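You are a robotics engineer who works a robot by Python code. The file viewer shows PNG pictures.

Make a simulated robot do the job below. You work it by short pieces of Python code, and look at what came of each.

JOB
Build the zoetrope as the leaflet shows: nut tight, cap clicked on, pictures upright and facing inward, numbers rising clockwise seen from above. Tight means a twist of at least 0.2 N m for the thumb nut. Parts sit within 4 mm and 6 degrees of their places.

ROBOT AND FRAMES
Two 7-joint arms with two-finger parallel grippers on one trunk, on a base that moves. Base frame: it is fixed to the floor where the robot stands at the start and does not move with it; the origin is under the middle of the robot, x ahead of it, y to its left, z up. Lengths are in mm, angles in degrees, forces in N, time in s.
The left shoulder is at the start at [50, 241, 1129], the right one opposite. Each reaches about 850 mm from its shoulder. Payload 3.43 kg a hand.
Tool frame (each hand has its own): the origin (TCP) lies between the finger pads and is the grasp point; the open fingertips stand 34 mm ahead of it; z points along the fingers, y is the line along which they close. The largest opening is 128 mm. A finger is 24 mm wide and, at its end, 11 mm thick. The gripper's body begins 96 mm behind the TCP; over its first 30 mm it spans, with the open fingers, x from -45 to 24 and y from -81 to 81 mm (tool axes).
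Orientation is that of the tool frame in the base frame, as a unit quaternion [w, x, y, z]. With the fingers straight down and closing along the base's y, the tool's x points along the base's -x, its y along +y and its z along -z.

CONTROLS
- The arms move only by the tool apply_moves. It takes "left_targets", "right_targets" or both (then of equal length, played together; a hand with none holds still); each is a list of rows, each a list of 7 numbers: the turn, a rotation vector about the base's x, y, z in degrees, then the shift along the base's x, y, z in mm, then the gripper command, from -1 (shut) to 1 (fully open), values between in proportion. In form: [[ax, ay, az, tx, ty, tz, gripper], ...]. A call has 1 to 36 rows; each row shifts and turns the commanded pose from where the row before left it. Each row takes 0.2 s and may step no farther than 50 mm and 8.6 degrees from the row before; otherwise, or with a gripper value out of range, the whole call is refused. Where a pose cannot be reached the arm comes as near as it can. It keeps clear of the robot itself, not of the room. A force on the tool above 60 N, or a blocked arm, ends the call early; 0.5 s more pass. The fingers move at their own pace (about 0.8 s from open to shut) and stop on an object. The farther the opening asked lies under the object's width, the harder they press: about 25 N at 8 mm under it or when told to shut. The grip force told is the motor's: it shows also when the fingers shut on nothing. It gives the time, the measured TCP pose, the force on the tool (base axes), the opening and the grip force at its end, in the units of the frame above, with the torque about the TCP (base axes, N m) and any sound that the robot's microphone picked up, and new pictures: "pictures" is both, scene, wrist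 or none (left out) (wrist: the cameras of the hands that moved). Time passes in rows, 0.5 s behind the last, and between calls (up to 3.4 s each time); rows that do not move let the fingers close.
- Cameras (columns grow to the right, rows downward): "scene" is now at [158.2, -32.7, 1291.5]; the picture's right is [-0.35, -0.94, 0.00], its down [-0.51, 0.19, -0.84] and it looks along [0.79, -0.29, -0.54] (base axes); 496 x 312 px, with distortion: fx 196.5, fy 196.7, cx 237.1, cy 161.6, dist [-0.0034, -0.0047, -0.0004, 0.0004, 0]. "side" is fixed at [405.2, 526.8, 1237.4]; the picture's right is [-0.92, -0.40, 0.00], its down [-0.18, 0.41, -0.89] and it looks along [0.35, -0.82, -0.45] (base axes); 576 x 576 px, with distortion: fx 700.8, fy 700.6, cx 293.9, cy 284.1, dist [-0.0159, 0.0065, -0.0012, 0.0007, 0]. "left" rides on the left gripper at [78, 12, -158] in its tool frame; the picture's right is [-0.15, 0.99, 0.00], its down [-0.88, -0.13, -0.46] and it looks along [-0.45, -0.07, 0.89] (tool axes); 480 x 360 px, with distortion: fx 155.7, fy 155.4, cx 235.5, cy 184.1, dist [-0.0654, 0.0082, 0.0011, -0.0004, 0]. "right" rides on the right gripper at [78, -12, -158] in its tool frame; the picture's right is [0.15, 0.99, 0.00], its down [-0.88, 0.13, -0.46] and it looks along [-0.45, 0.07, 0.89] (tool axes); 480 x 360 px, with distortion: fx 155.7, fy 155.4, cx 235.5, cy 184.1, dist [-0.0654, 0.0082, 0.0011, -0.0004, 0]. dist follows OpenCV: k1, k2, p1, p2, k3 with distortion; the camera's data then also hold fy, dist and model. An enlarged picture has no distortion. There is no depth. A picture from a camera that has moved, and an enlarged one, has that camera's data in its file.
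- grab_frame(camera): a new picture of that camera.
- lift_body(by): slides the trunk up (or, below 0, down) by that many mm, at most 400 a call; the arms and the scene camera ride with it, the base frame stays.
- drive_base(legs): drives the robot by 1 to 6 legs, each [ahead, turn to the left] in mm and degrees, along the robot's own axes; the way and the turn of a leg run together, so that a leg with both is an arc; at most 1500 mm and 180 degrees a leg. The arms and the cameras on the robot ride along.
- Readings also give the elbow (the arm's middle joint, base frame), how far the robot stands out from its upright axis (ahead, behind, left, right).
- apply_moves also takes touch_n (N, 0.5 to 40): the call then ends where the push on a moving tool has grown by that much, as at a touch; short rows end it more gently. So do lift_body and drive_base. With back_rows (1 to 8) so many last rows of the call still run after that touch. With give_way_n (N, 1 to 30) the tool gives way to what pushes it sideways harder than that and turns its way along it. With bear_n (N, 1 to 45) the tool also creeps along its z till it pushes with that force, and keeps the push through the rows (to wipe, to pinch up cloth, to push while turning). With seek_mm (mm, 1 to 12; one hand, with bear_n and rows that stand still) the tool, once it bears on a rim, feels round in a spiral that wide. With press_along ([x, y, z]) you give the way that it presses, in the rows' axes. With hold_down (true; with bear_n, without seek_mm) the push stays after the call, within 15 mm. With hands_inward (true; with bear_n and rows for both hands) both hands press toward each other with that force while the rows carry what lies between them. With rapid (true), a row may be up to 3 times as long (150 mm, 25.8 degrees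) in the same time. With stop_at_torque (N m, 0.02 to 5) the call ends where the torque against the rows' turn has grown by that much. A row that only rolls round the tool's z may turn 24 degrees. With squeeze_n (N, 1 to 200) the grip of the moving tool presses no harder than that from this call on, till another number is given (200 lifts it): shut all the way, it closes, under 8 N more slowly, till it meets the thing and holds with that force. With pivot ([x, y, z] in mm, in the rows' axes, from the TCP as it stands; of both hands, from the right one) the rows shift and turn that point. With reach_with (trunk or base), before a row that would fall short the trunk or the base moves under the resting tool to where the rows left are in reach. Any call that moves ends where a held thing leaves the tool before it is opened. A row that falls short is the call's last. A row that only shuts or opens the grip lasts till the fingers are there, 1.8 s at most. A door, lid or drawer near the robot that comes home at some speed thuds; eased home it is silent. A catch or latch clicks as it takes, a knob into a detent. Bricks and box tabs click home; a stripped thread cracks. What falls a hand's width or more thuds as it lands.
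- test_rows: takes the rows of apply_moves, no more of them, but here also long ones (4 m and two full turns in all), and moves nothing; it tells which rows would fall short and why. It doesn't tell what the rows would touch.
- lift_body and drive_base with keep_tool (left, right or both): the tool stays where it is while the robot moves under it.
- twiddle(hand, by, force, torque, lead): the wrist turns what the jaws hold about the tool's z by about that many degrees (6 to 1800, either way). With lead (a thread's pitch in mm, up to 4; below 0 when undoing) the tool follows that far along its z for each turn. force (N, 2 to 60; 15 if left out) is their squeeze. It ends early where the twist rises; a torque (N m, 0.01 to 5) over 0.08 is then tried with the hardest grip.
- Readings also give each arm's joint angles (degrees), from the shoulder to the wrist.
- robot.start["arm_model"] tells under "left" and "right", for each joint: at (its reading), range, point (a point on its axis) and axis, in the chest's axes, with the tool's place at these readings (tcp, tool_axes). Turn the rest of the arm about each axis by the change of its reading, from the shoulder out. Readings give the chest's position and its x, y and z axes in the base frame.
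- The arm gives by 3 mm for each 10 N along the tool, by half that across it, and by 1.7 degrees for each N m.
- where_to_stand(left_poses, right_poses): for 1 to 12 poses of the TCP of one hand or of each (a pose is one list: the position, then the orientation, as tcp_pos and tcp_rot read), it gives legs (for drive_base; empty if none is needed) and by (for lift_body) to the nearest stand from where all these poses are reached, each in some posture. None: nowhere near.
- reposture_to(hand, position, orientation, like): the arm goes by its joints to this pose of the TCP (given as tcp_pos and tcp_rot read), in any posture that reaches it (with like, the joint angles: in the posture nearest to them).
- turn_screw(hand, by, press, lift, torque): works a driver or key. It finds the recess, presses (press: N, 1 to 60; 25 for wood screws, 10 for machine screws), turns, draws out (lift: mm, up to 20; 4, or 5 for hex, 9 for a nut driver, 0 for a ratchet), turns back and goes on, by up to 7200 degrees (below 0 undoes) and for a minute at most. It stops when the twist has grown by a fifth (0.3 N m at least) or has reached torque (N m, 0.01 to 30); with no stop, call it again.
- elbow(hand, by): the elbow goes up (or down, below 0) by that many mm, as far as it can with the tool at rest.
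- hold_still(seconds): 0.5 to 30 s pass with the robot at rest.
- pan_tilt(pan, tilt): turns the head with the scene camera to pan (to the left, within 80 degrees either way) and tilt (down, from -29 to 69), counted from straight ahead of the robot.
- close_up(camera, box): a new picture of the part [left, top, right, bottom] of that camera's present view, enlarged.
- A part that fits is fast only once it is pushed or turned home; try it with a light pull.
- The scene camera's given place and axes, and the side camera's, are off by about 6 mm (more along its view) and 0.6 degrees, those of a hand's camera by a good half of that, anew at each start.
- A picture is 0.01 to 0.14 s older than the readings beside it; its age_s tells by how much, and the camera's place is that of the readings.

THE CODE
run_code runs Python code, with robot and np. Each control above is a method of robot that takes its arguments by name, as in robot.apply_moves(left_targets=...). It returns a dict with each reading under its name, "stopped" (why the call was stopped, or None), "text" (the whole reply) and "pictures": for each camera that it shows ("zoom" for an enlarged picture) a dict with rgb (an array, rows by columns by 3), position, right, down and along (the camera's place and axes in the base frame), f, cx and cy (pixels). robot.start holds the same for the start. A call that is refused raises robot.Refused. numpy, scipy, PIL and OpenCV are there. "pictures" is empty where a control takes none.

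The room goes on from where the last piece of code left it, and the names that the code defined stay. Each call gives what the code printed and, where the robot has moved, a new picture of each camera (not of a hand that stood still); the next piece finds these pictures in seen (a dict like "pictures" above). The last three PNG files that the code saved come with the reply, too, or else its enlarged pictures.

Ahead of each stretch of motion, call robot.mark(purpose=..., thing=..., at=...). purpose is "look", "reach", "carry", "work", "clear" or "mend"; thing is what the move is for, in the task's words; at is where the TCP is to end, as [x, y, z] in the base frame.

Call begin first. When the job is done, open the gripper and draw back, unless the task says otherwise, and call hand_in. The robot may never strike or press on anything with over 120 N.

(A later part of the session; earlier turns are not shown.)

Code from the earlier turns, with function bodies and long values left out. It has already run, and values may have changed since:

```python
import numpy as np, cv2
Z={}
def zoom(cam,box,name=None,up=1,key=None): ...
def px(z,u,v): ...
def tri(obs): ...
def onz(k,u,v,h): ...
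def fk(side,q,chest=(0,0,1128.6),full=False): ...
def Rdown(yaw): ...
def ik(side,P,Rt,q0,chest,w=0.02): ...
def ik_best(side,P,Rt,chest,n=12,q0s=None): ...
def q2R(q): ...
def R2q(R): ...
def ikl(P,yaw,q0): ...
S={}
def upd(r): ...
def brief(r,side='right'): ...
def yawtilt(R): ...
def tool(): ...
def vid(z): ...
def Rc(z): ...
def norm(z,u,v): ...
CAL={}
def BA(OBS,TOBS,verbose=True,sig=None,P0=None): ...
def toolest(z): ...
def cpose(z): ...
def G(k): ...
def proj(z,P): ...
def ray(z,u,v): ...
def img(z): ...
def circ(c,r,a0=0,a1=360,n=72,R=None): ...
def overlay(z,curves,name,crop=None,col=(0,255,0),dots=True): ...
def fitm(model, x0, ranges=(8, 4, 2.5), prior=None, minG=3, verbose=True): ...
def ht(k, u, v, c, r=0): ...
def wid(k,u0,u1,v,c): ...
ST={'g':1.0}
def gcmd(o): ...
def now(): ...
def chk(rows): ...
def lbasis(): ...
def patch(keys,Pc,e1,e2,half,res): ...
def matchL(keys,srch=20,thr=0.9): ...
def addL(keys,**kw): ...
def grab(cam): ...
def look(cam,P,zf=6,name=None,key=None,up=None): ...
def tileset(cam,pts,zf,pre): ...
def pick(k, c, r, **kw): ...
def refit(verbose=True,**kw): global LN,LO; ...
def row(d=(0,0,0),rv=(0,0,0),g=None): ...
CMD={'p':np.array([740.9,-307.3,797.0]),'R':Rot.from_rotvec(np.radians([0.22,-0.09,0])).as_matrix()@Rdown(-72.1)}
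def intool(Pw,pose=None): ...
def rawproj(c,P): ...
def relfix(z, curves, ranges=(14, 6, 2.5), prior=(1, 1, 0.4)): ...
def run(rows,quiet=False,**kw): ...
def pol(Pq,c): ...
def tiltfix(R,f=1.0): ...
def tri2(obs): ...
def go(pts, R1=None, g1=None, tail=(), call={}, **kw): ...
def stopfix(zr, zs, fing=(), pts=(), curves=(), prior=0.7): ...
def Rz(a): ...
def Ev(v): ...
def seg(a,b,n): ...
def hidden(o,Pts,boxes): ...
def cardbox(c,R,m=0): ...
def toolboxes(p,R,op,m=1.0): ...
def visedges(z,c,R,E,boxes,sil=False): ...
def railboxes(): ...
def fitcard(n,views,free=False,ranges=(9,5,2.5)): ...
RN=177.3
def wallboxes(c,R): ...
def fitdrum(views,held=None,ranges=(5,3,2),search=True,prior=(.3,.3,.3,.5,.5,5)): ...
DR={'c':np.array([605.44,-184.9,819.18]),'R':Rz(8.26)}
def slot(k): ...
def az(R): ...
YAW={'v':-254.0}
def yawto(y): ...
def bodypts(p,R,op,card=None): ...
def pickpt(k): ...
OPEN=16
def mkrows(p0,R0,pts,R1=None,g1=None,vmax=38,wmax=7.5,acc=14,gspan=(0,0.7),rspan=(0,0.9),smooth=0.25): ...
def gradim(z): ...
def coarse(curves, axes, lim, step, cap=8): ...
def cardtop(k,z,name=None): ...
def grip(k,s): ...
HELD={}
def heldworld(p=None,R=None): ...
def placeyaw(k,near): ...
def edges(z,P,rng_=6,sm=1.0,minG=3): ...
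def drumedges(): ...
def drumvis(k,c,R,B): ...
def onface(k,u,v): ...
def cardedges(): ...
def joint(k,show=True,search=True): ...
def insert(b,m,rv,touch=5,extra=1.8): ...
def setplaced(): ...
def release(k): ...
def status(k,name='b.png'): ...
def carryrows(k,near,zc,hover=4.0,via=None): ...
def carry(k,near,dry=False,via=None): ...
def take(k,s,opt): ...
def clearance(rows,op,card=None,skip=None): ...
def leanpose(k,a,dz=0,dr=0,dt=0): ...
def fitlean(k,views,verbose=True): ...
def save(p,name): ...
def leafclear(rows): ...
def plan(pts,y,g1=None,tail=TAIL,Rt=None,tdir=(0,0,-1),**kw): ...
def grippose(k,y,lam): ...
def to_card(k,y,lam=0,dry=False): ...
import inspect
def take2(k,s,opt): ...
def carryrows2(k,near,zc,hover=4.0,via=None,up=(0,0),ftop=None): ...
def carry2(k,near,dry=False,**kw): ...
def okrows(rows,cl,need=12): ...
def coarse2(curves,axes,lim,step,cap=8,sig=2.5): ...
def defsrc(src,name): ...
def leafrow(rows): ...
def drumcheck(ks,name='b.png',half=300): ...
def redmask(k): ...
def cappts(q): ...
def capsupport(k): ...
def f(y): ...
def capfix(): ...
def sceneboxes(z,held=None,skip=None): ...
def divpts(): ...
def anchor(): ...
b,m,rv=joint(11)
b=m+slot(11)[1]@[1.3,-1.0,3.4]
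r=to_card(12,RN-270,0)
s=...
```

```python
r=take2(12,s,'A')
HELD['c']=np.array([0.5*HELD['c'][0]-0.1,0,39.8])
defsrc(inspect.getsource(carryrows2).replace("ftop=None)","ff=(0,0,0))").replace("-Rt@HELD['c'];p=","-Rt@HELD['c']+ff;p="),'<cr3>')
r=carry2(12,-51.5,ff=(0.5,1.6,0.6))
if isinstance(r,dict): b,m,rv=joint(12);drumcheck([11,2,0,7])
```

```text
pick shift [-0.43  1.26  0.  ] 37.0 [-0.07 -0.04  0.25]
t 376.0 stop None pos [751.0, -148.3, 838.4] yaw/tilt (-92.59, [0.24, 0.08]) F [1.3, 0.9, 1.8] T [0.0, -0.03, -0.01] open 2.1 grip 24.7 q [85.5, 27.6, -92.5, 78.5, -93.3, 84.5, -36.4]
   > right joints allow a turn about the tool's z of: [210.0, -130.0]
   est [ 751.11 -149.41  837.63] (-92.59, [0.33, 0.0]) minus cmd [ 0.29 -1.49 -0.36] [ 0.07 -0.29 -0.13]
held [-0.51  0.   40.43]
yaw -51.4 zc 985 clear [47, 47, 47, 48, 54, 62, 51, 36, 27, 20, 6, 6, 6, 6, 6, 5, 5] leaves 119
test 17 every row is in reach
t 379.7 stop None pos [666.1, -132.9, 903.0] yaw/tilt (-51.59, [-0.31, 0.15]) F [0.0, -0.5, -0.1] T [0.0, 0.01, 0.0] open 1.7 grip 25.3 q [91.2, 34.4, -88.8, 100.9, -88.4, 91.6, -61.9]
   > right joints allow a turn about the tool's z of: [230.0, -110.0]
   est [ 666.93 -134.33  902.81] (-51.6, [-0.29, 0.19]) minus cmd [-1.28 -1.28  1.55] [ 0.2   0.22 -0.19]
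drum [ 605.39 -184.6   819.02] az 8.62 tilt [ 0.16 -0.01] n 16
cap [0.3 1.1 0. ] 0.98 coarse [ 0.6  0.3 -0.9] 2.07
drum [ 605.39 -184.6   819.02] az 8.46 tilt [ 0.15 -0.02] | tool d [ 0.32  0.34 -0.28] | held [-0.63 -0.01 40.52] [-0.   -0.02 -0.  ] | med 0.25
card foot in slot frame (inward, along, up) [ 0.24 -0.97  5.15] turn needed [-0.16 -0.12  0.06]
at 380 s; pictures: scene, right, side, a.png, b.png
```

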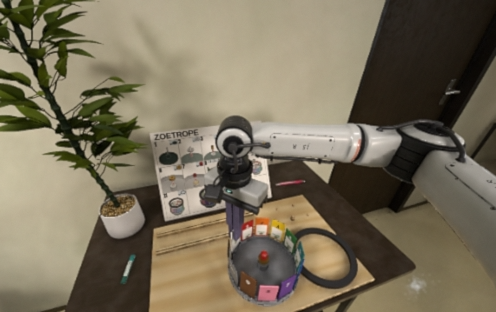

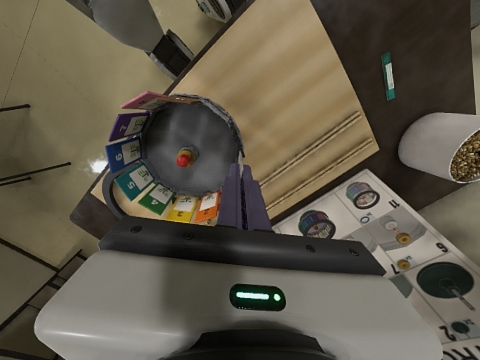

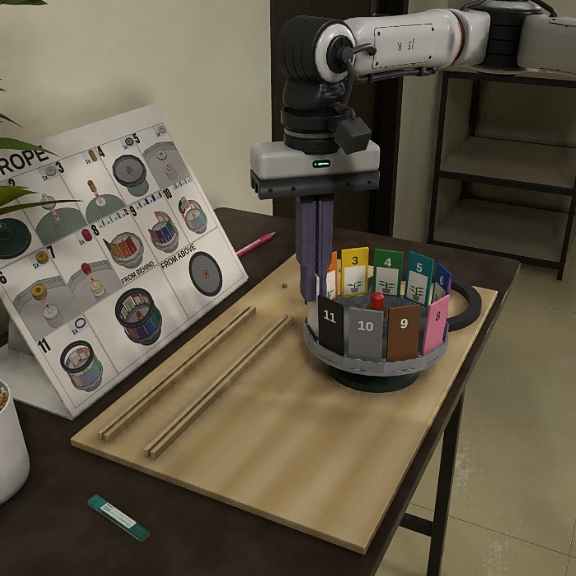

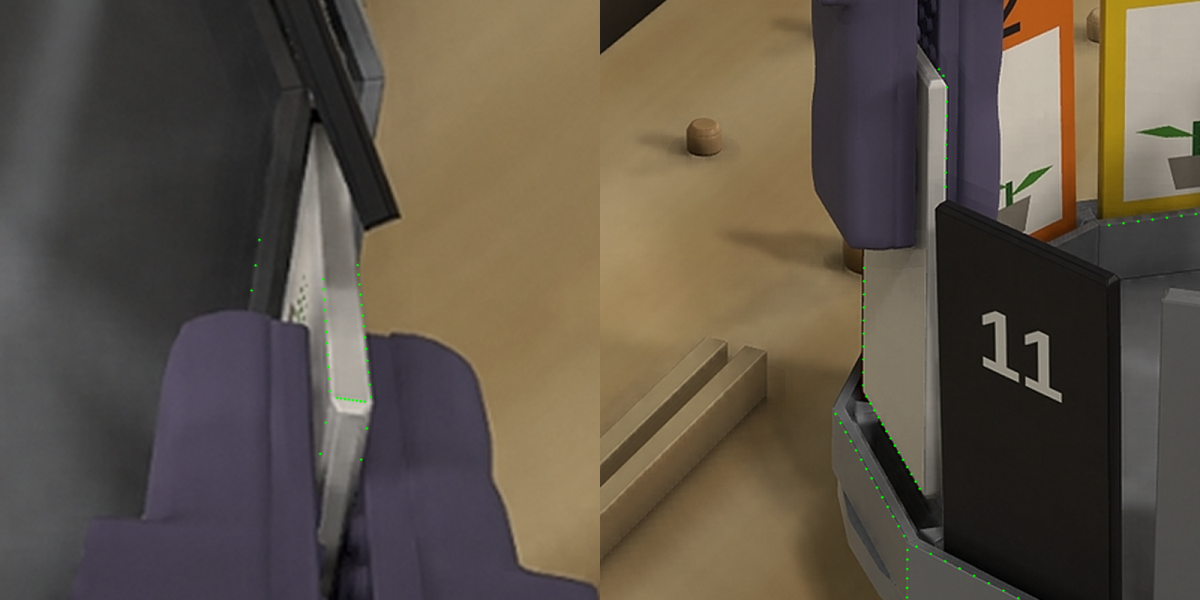

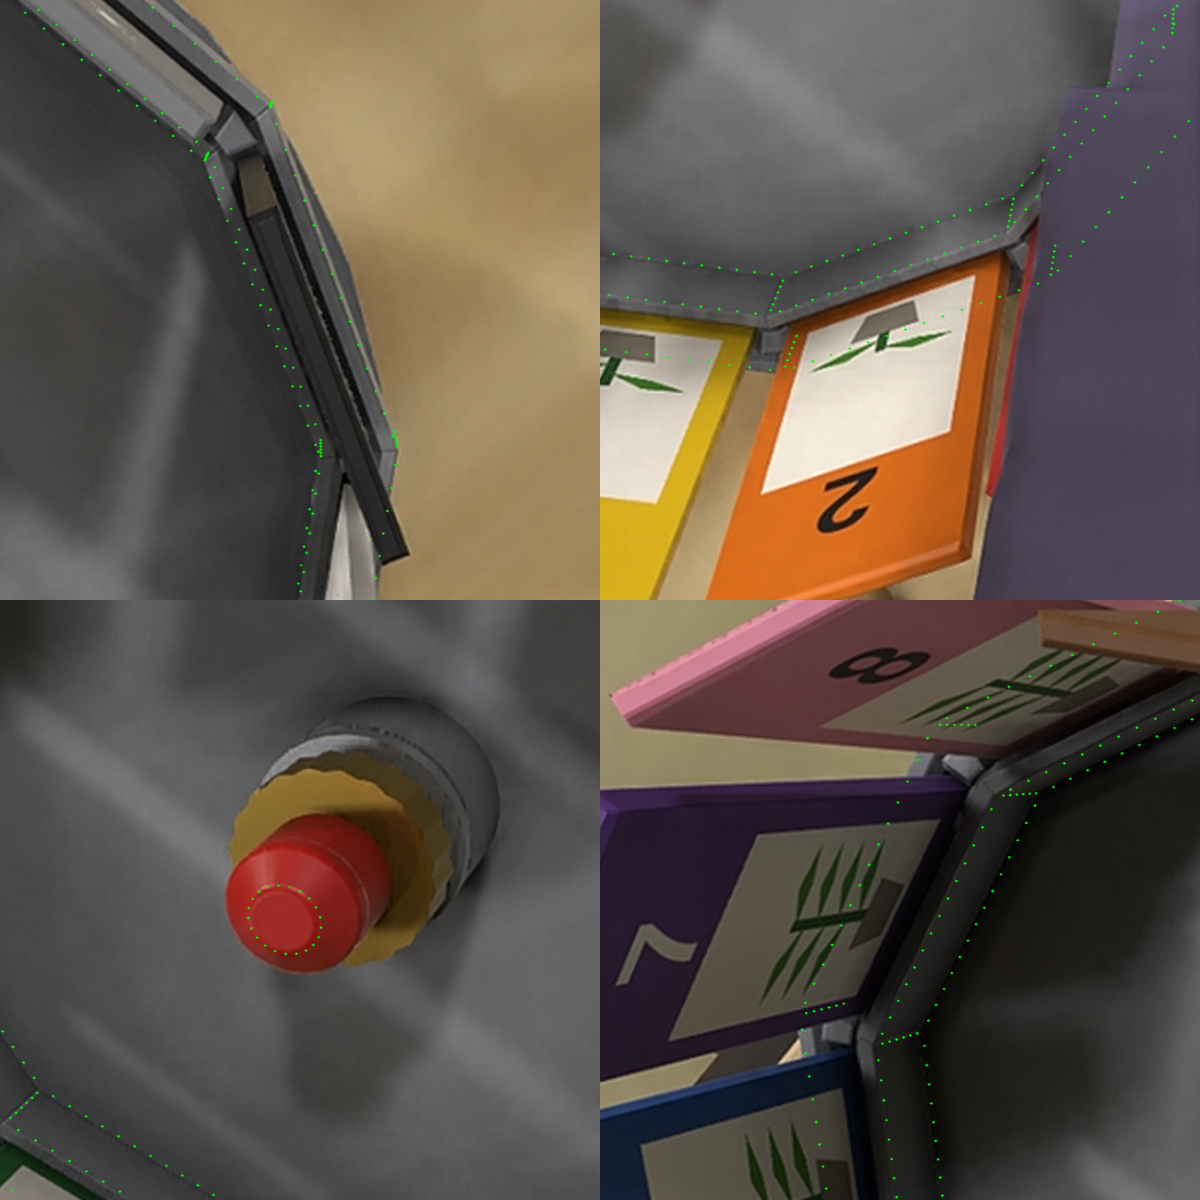

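```python
r=insert(b,m,rv)
look('side',m+[0,0,30],5,'a.png','c_s2')
```

```text
t 382.2 stop None pos [668.0, -132.8, 882.7] yaw/tilt (-51.7, [0.05, -0.15]) F [0.3, -0.1, 3.0] T [-0.04, 0.04, -0.01] open 1.7 grip 25.2 q [89.4, 34.3, -90.0, 101.3, -90.8, 89.9, -61.7]
   > right joints allow a turn about the tool's z of: [230.0, -110.0]
   est [ 667.54 -133.38  882.67] (-51.63, [0.17, -0.09]) minus cmd [-1.35  0.15  0.35] [ 0.01 -0.17 -0.27]
went down 19.9 of 17.1
at 382 s; pictures: scene, right, side, a.png
```

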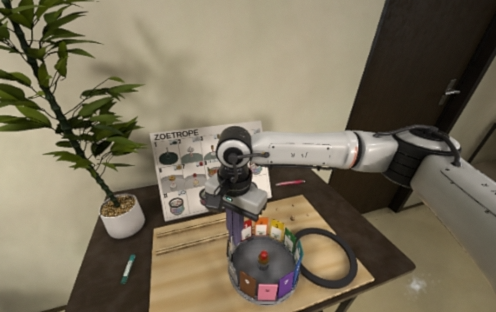

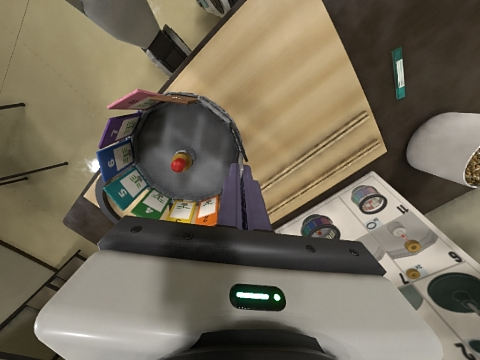

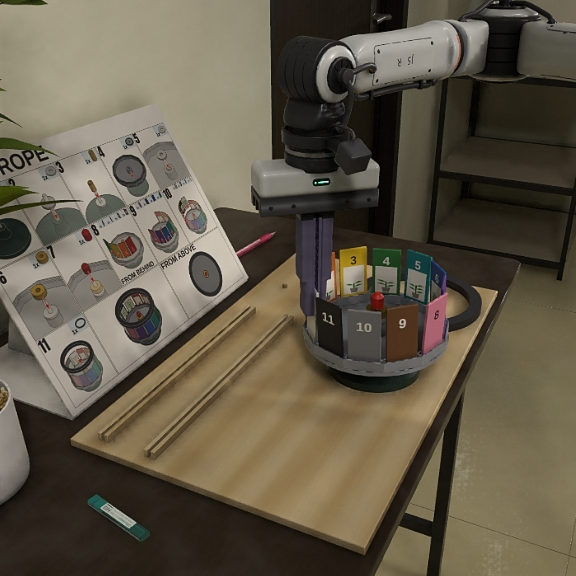

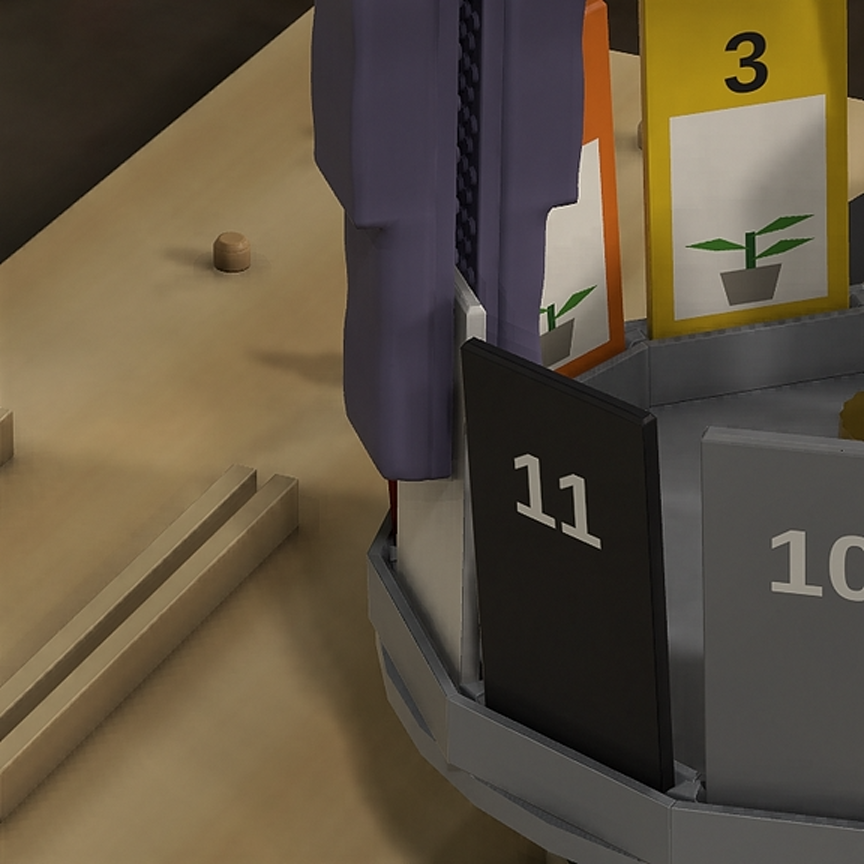

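```python
release(12)
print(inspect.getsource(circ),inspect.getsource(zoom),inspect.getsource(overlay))
z1=zoom('side',[40,320,136,416],None,1.4,'lf11');z2=zoom('side',[95,270,191,366],None,1.4,'lf12');z3=zoom('side',[160,225,256,321],None,1.4,'lf13')
save(np.hstack([img(z1),img(z2)]),'a.png');save(img(z3),'b.png')
```

```text
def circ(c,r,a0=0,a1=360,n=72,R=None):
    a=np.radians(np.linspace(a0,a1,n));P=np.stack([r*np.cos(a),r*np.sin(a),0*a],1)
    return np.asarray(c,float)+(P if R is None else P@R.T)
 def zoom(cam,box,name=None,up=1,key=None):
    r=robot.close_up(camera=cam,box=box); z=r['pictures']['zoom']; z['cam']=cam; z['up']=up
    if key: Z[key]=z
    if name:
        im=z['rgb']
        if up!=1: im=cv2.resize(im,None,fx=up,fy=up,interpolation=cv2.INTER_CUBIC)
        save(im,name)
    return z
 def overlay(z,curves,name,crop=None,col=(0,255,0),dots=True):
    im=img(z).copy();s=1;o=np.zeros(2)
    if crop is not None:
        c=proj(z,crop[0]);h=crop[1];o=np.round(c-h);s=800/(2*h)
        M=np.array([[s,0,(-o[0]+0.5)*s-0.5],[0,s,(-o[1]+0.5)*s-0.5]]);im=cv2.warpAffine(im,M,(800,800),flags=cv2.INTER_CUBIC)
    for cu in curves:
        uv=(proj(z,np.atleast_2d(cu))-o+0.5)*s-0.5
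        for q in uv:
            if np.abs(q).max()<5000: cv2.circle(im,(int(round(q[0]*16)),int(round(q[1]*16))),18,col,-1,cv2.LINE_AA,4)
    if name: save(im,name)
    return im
at 383 s; pictures: scene, right, side, a.png, b.png
```

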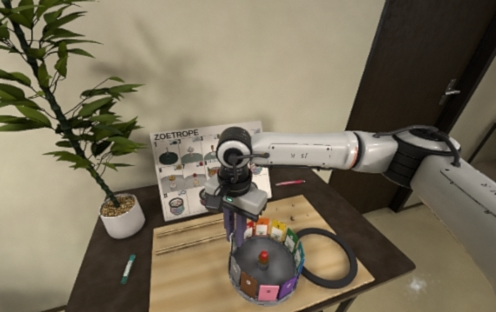

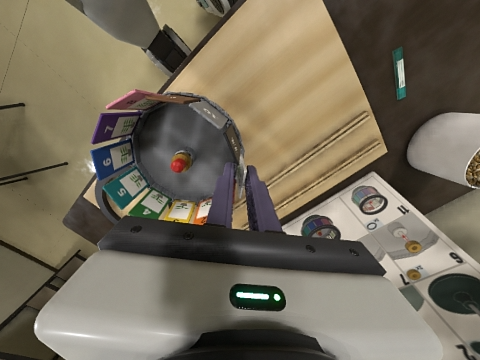

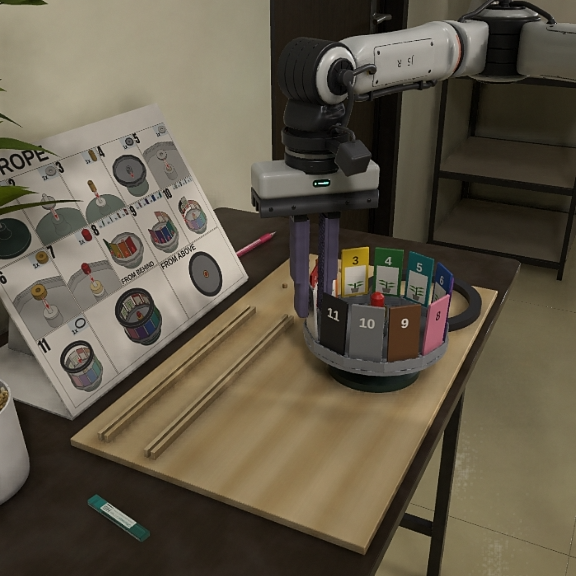

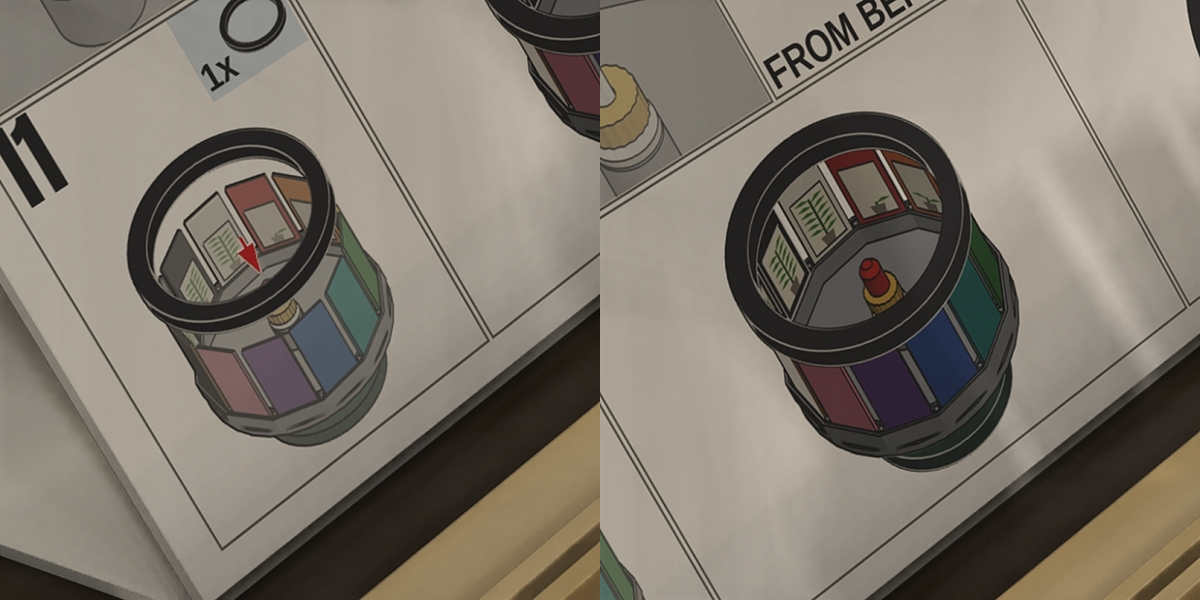

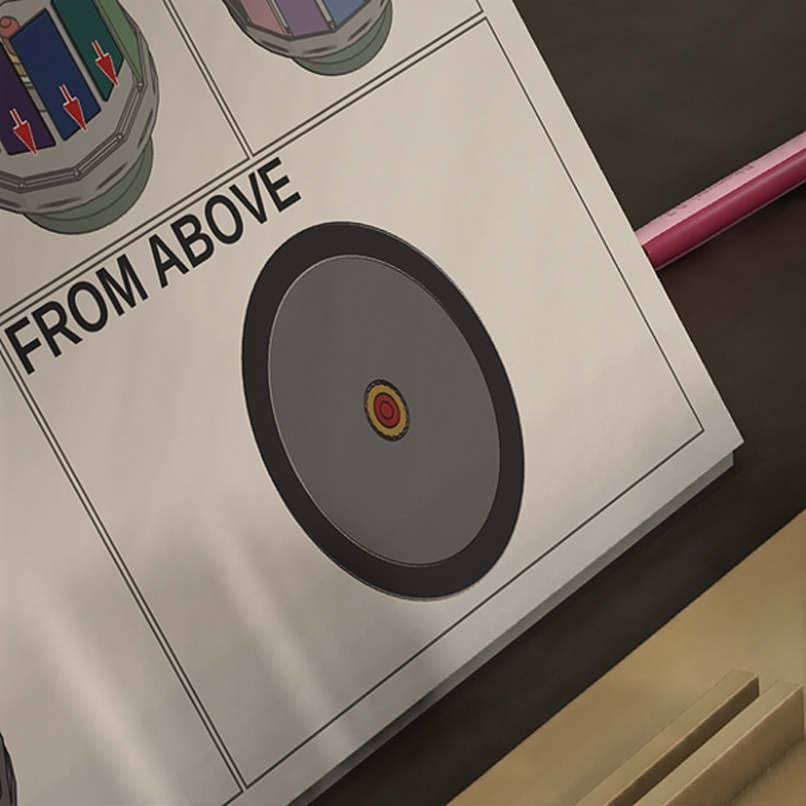

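```python
look('side',[560,-365,768],4.5,None,'ring_s');look('scene',[592,-365,768],4.5,None,'ring_c')
def ringcurves(x,views):
    out=[]
    for v in views:
        o=cpose(G(v))[0];a=np.radians(np.arange(0,360,4));n=np.c_[np.cos(a),np.sin(a),0*a]
        for r_,z_,sg in((x[2],x[4],0),(x[3],x[4],0),(x[2],x[5],1),(x[3],x[5],-1)):
            P=np.array([x[0],x[1],z_])+r_*n;fr=((o-P)*n).sum(1)/np.linalg.norm(o-P,axis=1)
            ok=np.ones(len(a),bool) if sg==0 else fr*sg>0.1
            if sg==0: ok=fr*(1 if r_==x[2] else -1)<-0.02   # only silhouettes against the board
            B=[(DR['c']+[0,0,20],np.eye(3),np.array([86,86,46.]))] if v in('ring_s',) else [(DR['c']+Rz(30*i)@[0,0,20],Rz(30*i),np.array([88,24,46.])) for i in range(6)]
            ok&=~hidden(o,P,B);uv=proj(v,P);H,W=img(G(v)).shape[:2];ok&=(uv[:,0]>8)&(uv[:,1]>8)&(uv[:,0]<W-8)&(uv[:,1]<H-8)
            out.append((v,r_ ==x[2],z_==x[4],ok))
    return out
def ringmodel(V):
    a=np.radians(np.arange(0,360,4));n=np.c_[np.cos(a),np.sin(a),0*a]
    return lambda x:[(v,(np.array([x[0],x[1],x[4] if top else x[5]])+(x[2] if out else x[3])*n)[ok]) for v,out,top,ok in V if ok.sum()>3]
x=np.array([592,-365,90,70.5,773,759.])
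M=ringmodel(ringcurves(x,['ring_r1','ring_r2','ring_s']))(x)
ims=[cv2.resize(overlay(v,[P for z,P in M if z==v],None),(800,600) if v!='ring_s' else (600,600)) for v in['ring_r1','ring_r2','ring_s']]
save(np.hstack(ims[:2]),'a.png');save(ims[2],'b.png')
```

```text
at 383 s; pictures: a.png, b.png
```

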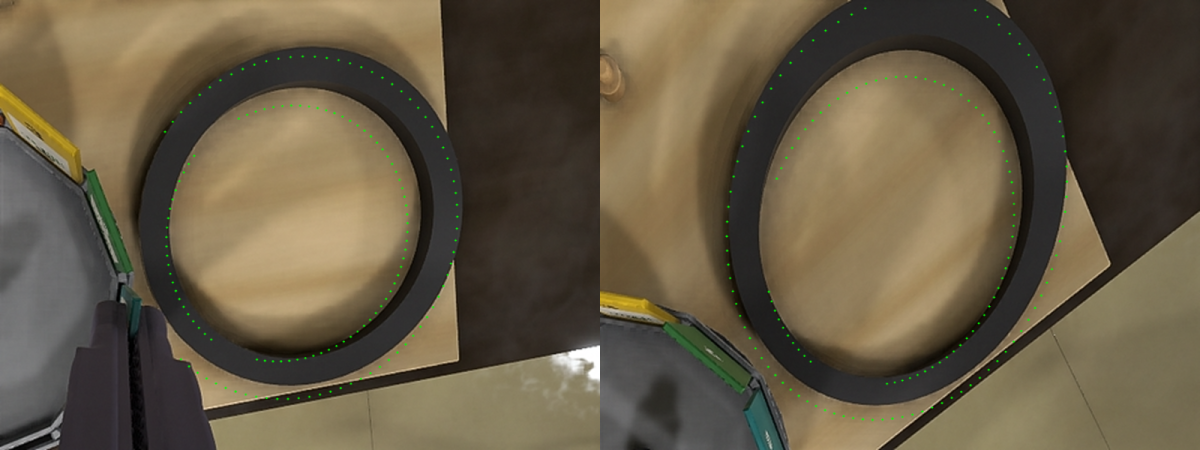

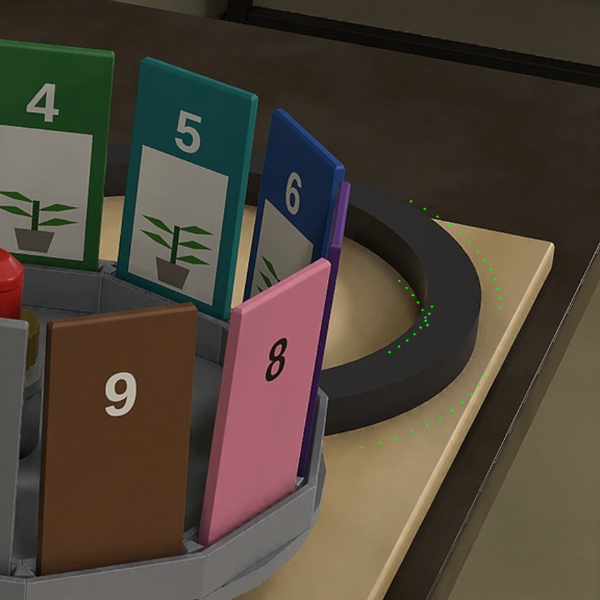

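```python
x=np.array([599.5,-366.5,89,73.5,773,759.])
vs=['ring_r1','ring_r2','ring_s']
for rg in (14,8,4,2.5):
    V=ringcurves(x,vs);x=fitm(ringmodel(V),x,ranges=(rg,),prior=[10,10,10,10,5,0.3],minG=2)
RING=x.copy();M=ringmodel(V)(x)
ims=[cv2.resize(overlay(v,[P for z,P in M if z==v],None),(800,600) if v!='ring_s' else (800,800)) for v in vs]
save(np.hstack(ims[:2]),'a.png');save(ims[2],'b.png')
```

```text
fit [ 597.34 -370.01   88.69   72.93  772.01  759.3 ] n [69, 22, 55, 78, 8, 60, 10, 6, 10, 5] med 1.22
fit [ 597.17 -370.41   88.84   72.9   771.47  759.38] n [68, 24, 55, 70, 12, 60, 11, 7, 10, 6] med 0.61
fit [ 597.18 -370.41   88.86   72.9   771.47  759.41] n [68, 24, 55, 65, 12, 60, 12, 7, 10, 6] med 0.47
fit [ 597.18 -370.46   88.87   72.93  771.47  759.39] n [68, 24, 54, 57, 12, 59, 12, 6, 10, 6] med 0.36
at 383 s; pictures: a.png, b.png
```

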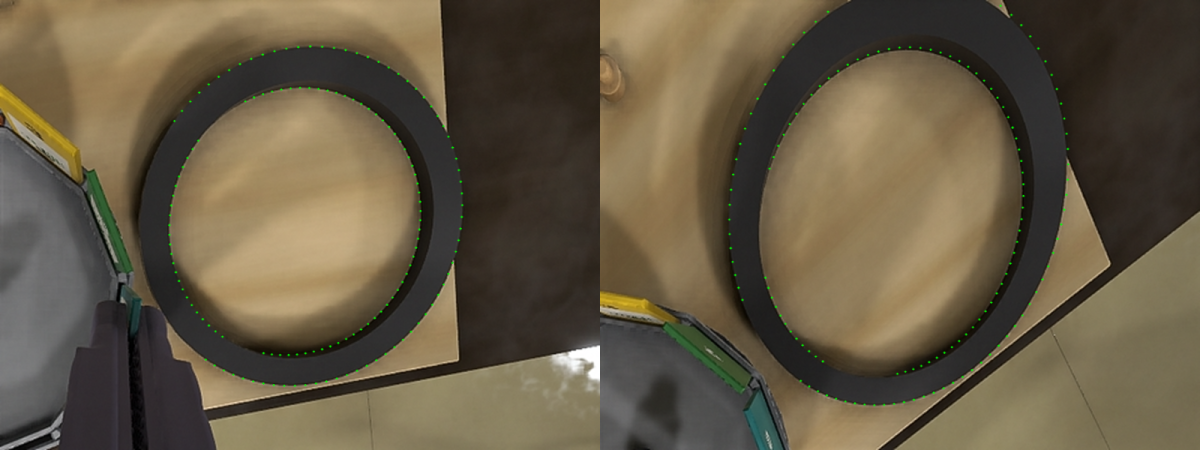

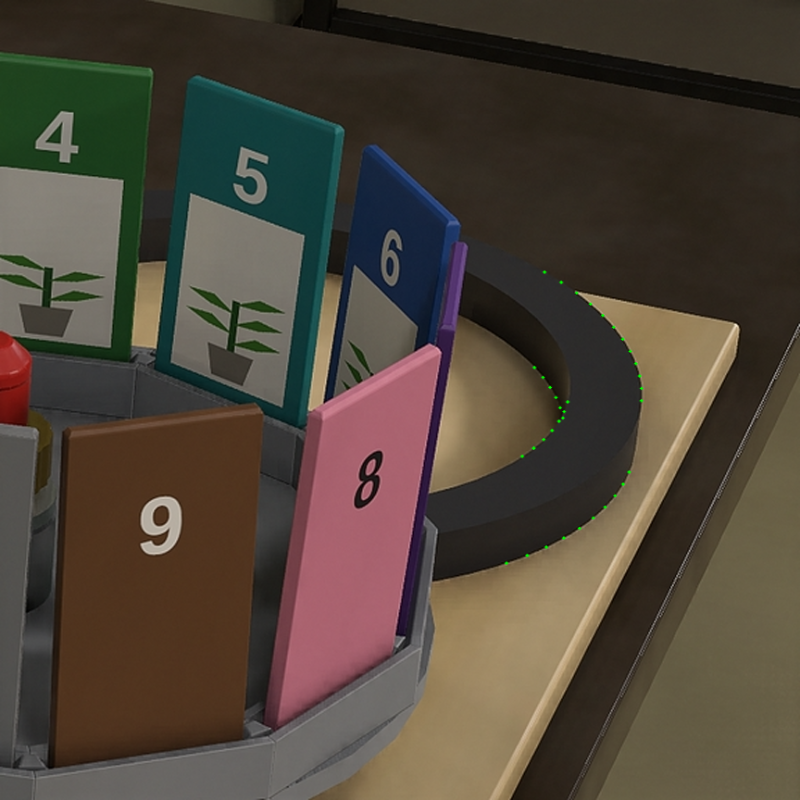

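```python
c=grab('left');print(c['position'],c['along'],c['right'],c['down']);save(cv2.resize(c['rgb'],None,fx=2,fy=2),'b.png')
for u,v in[(240,70),(272,66),(303,62)]: pass
z=G('ring_r1');look('right',DR['c']+[0,0,40],2.2,'a.png','c_rw')
```

```text
[317.1 306.4 699.3] [ 0.284   0.357  -0.8899] [-0.7809  0.6247  0.0014] [0.5564 0.6945 0.4562]
at 383 s; pictures: b.png, a.png
```

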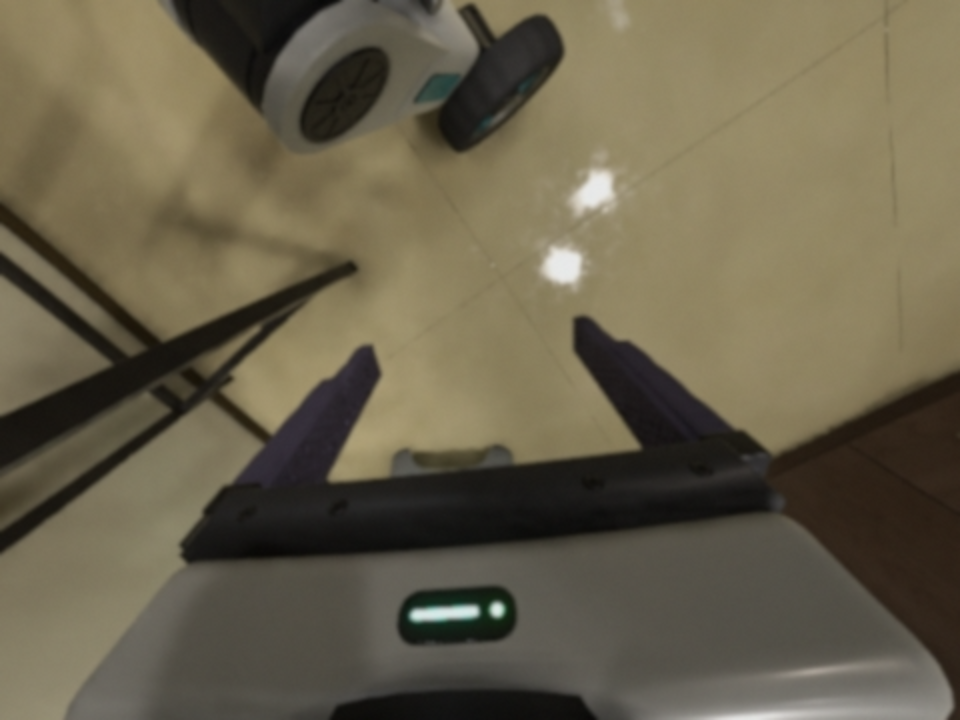

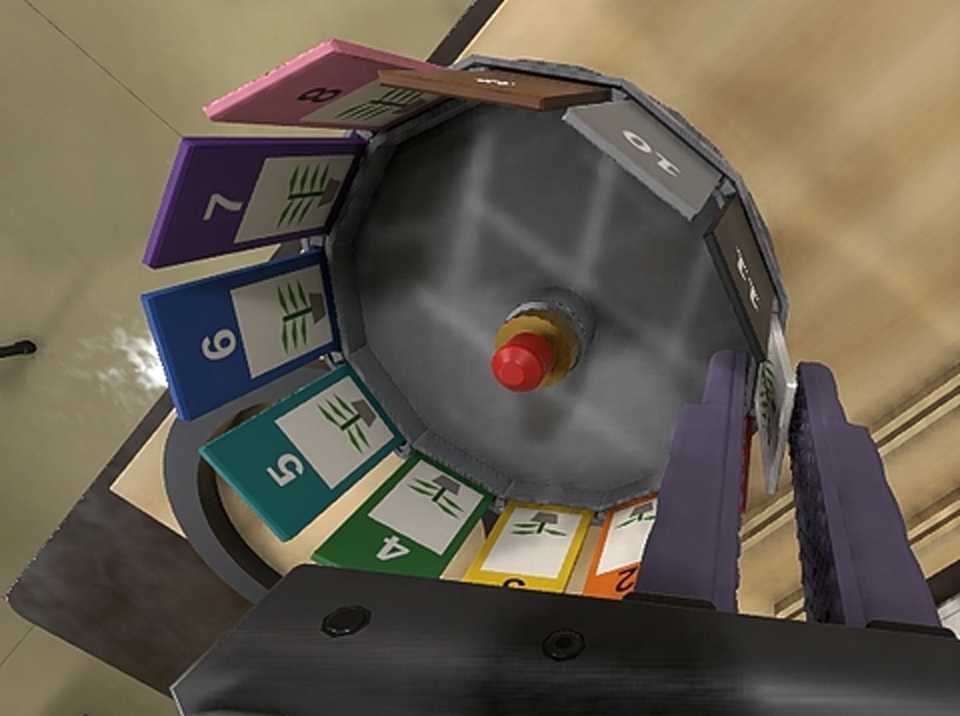

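```python
def leans(hand=True,show='a.png'):
    anchor();look('side',DR['c']+[0,0,25],3.6,None,'c_sw');fitdrum(['c_sw'],prior=(.02,.02,.02,.02,.02,5));setplaced();vs=['c_sw']
    if hand:
        CAL['T'].pop(S['time'],None);look('right',DR['c']+[0,0,45],2.2,None,'c_rw');p,R=toolest(Z['c_rw']);d0,ax,ce=capfix();print('cap',d0.round(1),round(ce,2))
        CAL['T'][S['time']]=(p+d0,R);ST['p'],ST['R']=p+d0,R;vs.append('c_rw')
    M=[]
    for k in range(1,13):
        try: M+=fitlean(k,vs)
        except Exception as e: print(k,'no fit')
    save(np.hstack([cv2.resize(overlay(v,[P for z,P in M if z==v],None),(800,800) if v=='c_sw' else (1067,800),interpolation=cv2.INTER_AREA) for v in vs]),show)
leans()
```

```text
drum [ 605.41 -184.6   819.15] az 8.4 tilt [ 0.  -0.1] n 16
cap [-0.4  0.5  0. ] 1.04
card 1 lean in 2.5 dz 0.0 top r 77.0 score 2.83
card 2 lean in -0.7 dz -0.0 top r 81.0 score 2.83
card 3 lean in -3.4 dz -1.2 top r 84.1 score 2.81
card 4 lean in -4.7 dz -0.3 top r 85.9 score 2.70
card 5 lean in -3.2 dz 1.0 top r 82.2 score 2.76
card 6 lean in -3.4 dz 1.2 top r 83.5 score 2.76
card 7 lean in -2.6 dz 0.7 top r 83.3 score 2.77
card 8 lean in -3.0 dz 0.3 top r 83.9 score 2.76
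card 9 lean in 0.7 dz 0.2 top r 79.9 score 2.35
card 10 lean in 3.4 dz 0.8 top r 76.8 score 1.85
card 11 lean in 3.3 dz -0.1 top r 75.4 score 2.28
card 12 lean in -3.3 dz -0.3 top r 83.7 score 2.60
at 383 s; pictures: a.png
```

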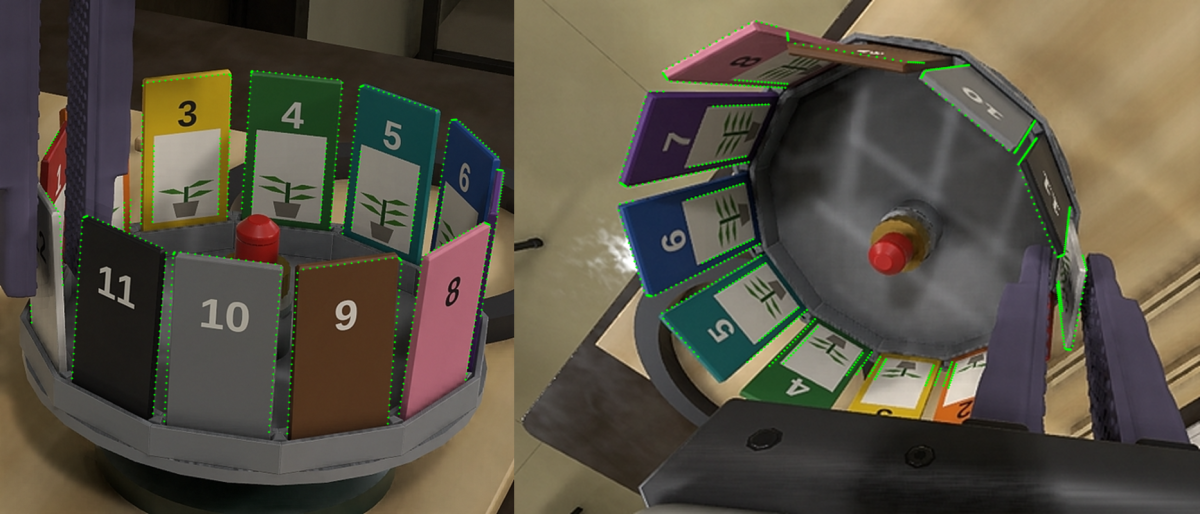

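```python
PHI=38.5;RC=np.array([RING[0],RING[1],771.4]);U=Rz(PHI)@[1,0,0.]
Pg=np.array([RC[0],RC[1],795.3])+81*U;H=Pg+[0,0,18];p=CMD['p']
for zc in range(935,1000,5):
    pts=[[p[0],p[1],zc],[H[0],H[1],zc-25],H]
    L=[np.linalg.norm(np.subtract(a,b)) for a,b in zip([p]+pts[:-1],pts)];f0=(L[0]+8)/sum(L)
    rows=plan(pts,PHI-90,gcmd(30),gspan=(f0,f0+0.25),tail=(2,0.6));cl=clearance(rows,OPEN);l0=ST['lat'];cl2=clearance(rows,30)
    if l0>=4: break
print(zc,cl,cl2,[round(w[6],2) for w in rows])
if chk(rows):
    robot.mark(purpose='reach',thing='black ring',at=list(map(float,Pg)))
    r=run(rows);YAW['v']=PHI-90
    look('right',Pg-[0,0,28],5,'b.png','g_r');look('right',RC,2,None,'g_rw')
```

```text
945 [5, 5, 5, 13, 20, 15, 11, 16, 38, 44, 44, 44, 44, 44, 44] [12, 12, 12, 17, 20, 15, 11, 16, 38, 44, 44, 44, 44, 44, 44] [-0.75, -0.75, -0.75, -0.75, -0.53, -0.53, -0.53, -0.53, -0.53, -0.53, -0.53, -0.53, -0.53, -0.53, -0.53]
test 15 every row is in reach
t 386.3 stop None pos [658.1, -319.1, 813.6] yaw/tilt (-51.59, [0.15, 0.05]) F [-0.7, 0.6, -0.1] T [-0.03, -0.01, 0.0] open 30.1 grip 0.1 q [80.4, 61.5, -91.3, 103.4, -96.8, 81.6, -86.2]
   > right joints allow a turn about the tool's z of: [260.0, -80.0]
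   est [ 658.63 -320.27  813.51] (-51.58, [0.11, 0.04]) minus cmd [-1.94 -0.23  0.21] [ 0.04 -0.11 -0.08]
at 386 s; pictures: scene, right, side, b.png
```

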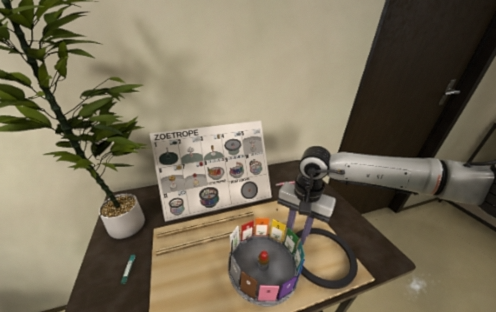

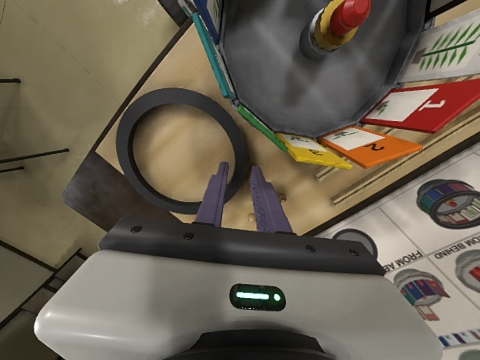

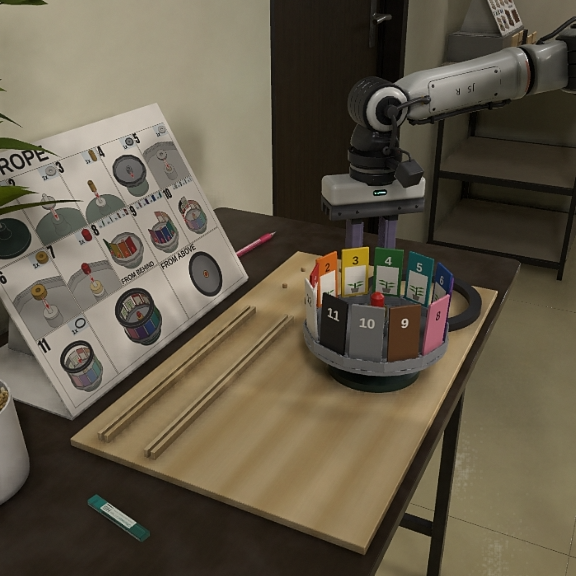

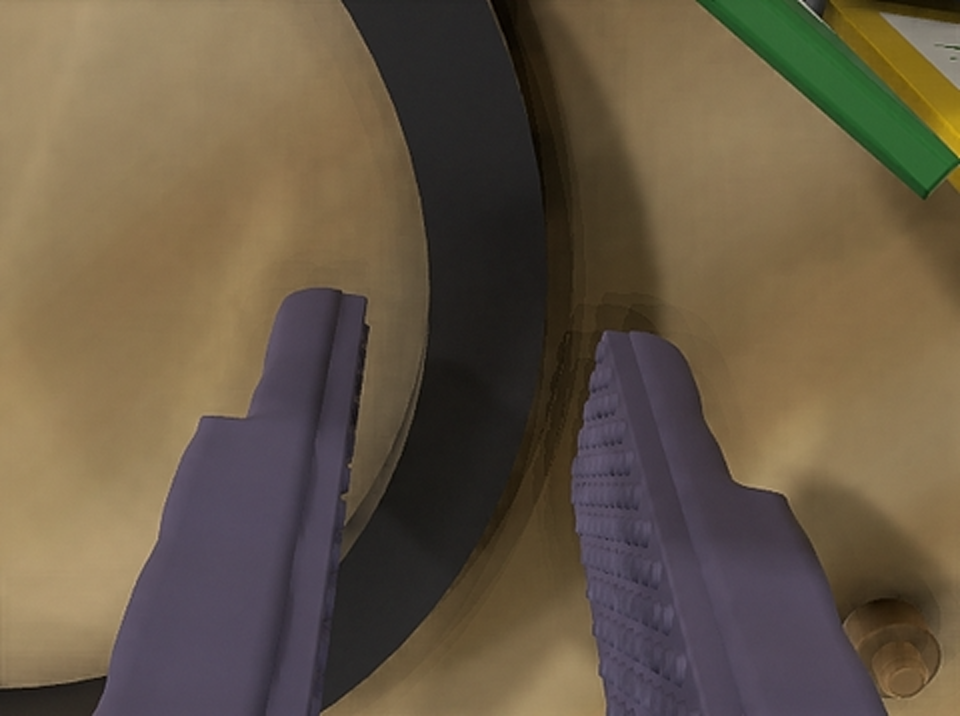

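```python
RO,RI,RH=88.9,72.95,12.05
AA=np.radians(np.arange(0,360,3));NN=np.c_[np.cos(AA),np.sin(AA),0*AA]
def ringvis(v,c,R,B,allv=False):
    # c: centre of the top face
    o=cpose(G(v))[0];n=NN@R.T;out=[];H,W=img(G(v)).shape[:2]
    for r_,h,sg in((RO,0,-1),(RI,0,1),(RO,-RH,1),(RI,-RH,-1)):
        Pl=r_*NN+[0,0,h];P=c+Pl@R.T;fr=((o-P)*n).sum(1)/np.linalg.norm(o-P,axis=1)
        ok=(fr*sg>0.03)|(allv and h==0);uv=proj(v,P);ok&=~hidden(o,P,B)&(uv[:,0]>8)&(uv[:,1]>8)&(uv[:,0]<W-8)&(uv[:,1]<H-8)
        idx=np.nonzero(ok)[0]
        for g in np.split(idx,np.nonzero(np.diff(idx)>1)[0]+1):
            if len(g)>=3: out.append((v,Pl[g]))
    return out
def fitring(views,c0,R0,prior,ranges=(10,5,2.5),extra=True):
    x=np.zeros(5)
    un=lambda y:(c0+y[:3],Ev([y[3],y[4],0])@R0)
    for rg in ranges:
        c,R=un(x);V=[e for v in views for e in ringvis(v,c,R,(sceneboxes(v)+wallboxes(DR['c'],DR['R'])) if extra else toolboxes(ST['p'],ST['R'],S['right_opening']))]
        def model(y):
            c,R=un(y);return [(v,c+Pl@R.T) for v,Pl in V]
        x=fitm(model,x,ranges=(rg,),prior=prior,minG=1.5,verbose=rg==ranges[-1])
    return un(x)+(model(x),)
c,R,M=fitring(['g_r','g_rw'],RC,np.eye(3),[3,3,3,.05,.05]);print(c.round(2),'in tool',(ST['R'].T@(c-ST['p'])).round(2))
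save(np.hstack([overlay(v,[P for z,P in M if z==v],None) for v in['g_r','g_rw']]),'a.png');RCf=c
```

```text
fit [-0.85  0.54 -0.04  0.1   0.04] n [18, 9, 8, 18, 53, 26, 14, 9, 58] med 0.25
[ 596.33 -369.91  771.36] in tool [ -0.15 -79.75  41.99]
at 386 s; pictures: a.png
```

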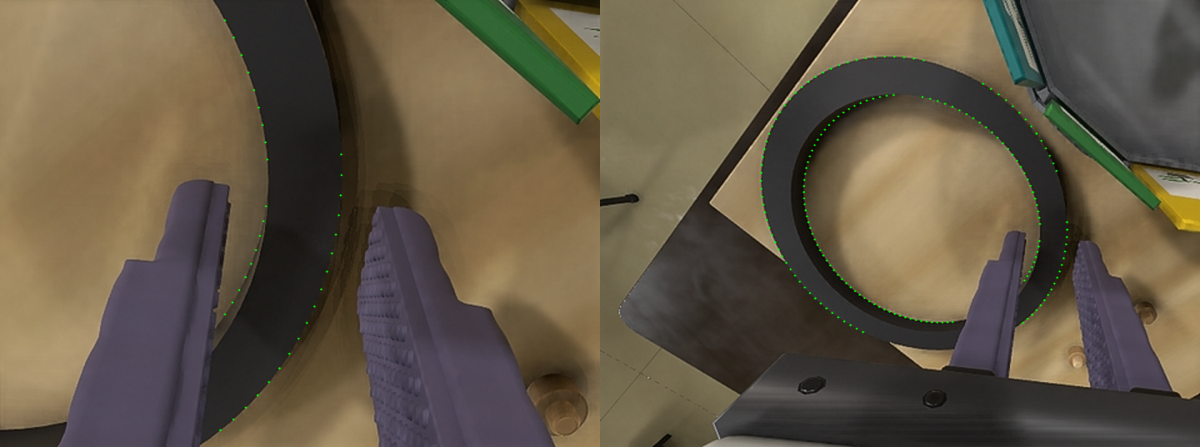

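```python
d=0.8*U
rows=[row([d[0],d[1],-4]),row([0,0,-8]),row([0,0,-4.6]),row([0,0,-1.5]),row(g=-1)]
r=run(rows)
look('right',Pg-[0,0,28],5,None,'g_r');look('right',RC,2,None,'g_rw')
c,R,M=fitring(['g_r','g_rw'],RCf,np.eye(3),[3,3,3,1,1]);print(c.round(2),'in tool',(ST['R'].T@(c-ST['p'])).round(2),'normal in tool',np.degrees(ST['R'].T@R[:,2])[:2].round(2))
save(np.hstack([overlay(v,[P for z,P in M if z==v],None) for v in['g_r','g_rw']]),'a.png')
RG=dict(c=ST['R'].T@(c-ST['p']),R=ST['R'].T@R)
```

```text
t 388.1 stop None pos [660.9, -319.0, 794.7] yaw/tilt (-51.59, [0.15, 0.05]) F [0.6, -1.3, -0.5] T [0.0, 0.01, -0.02] open 16.1 grip 25.1 q [80.3, 60.7, -94.4, 102.3, -97.5, 78.5, -86.1]
   > right joints allow a turn about the tool's z of: [260.0, -80.0]
   est [ 660.21 -319.16  794.98] (-51.59, [0.07, 0.05]) minus cmd [-0.99  0.38 -0.22] [ 0.05 -0.07 -0.09]
fit [0.79 0.75 0.59 0.08 0.07] n [5, 9, 7, 5, 47, 27, 14, 67] med 0.25
[ 597.12 -369.16  771.96] in tool [  0.01 -80.54  22.9 ] normal in tool [-0.11  0.09]
at 388 s; pictures: scene, right, side, a.png
```

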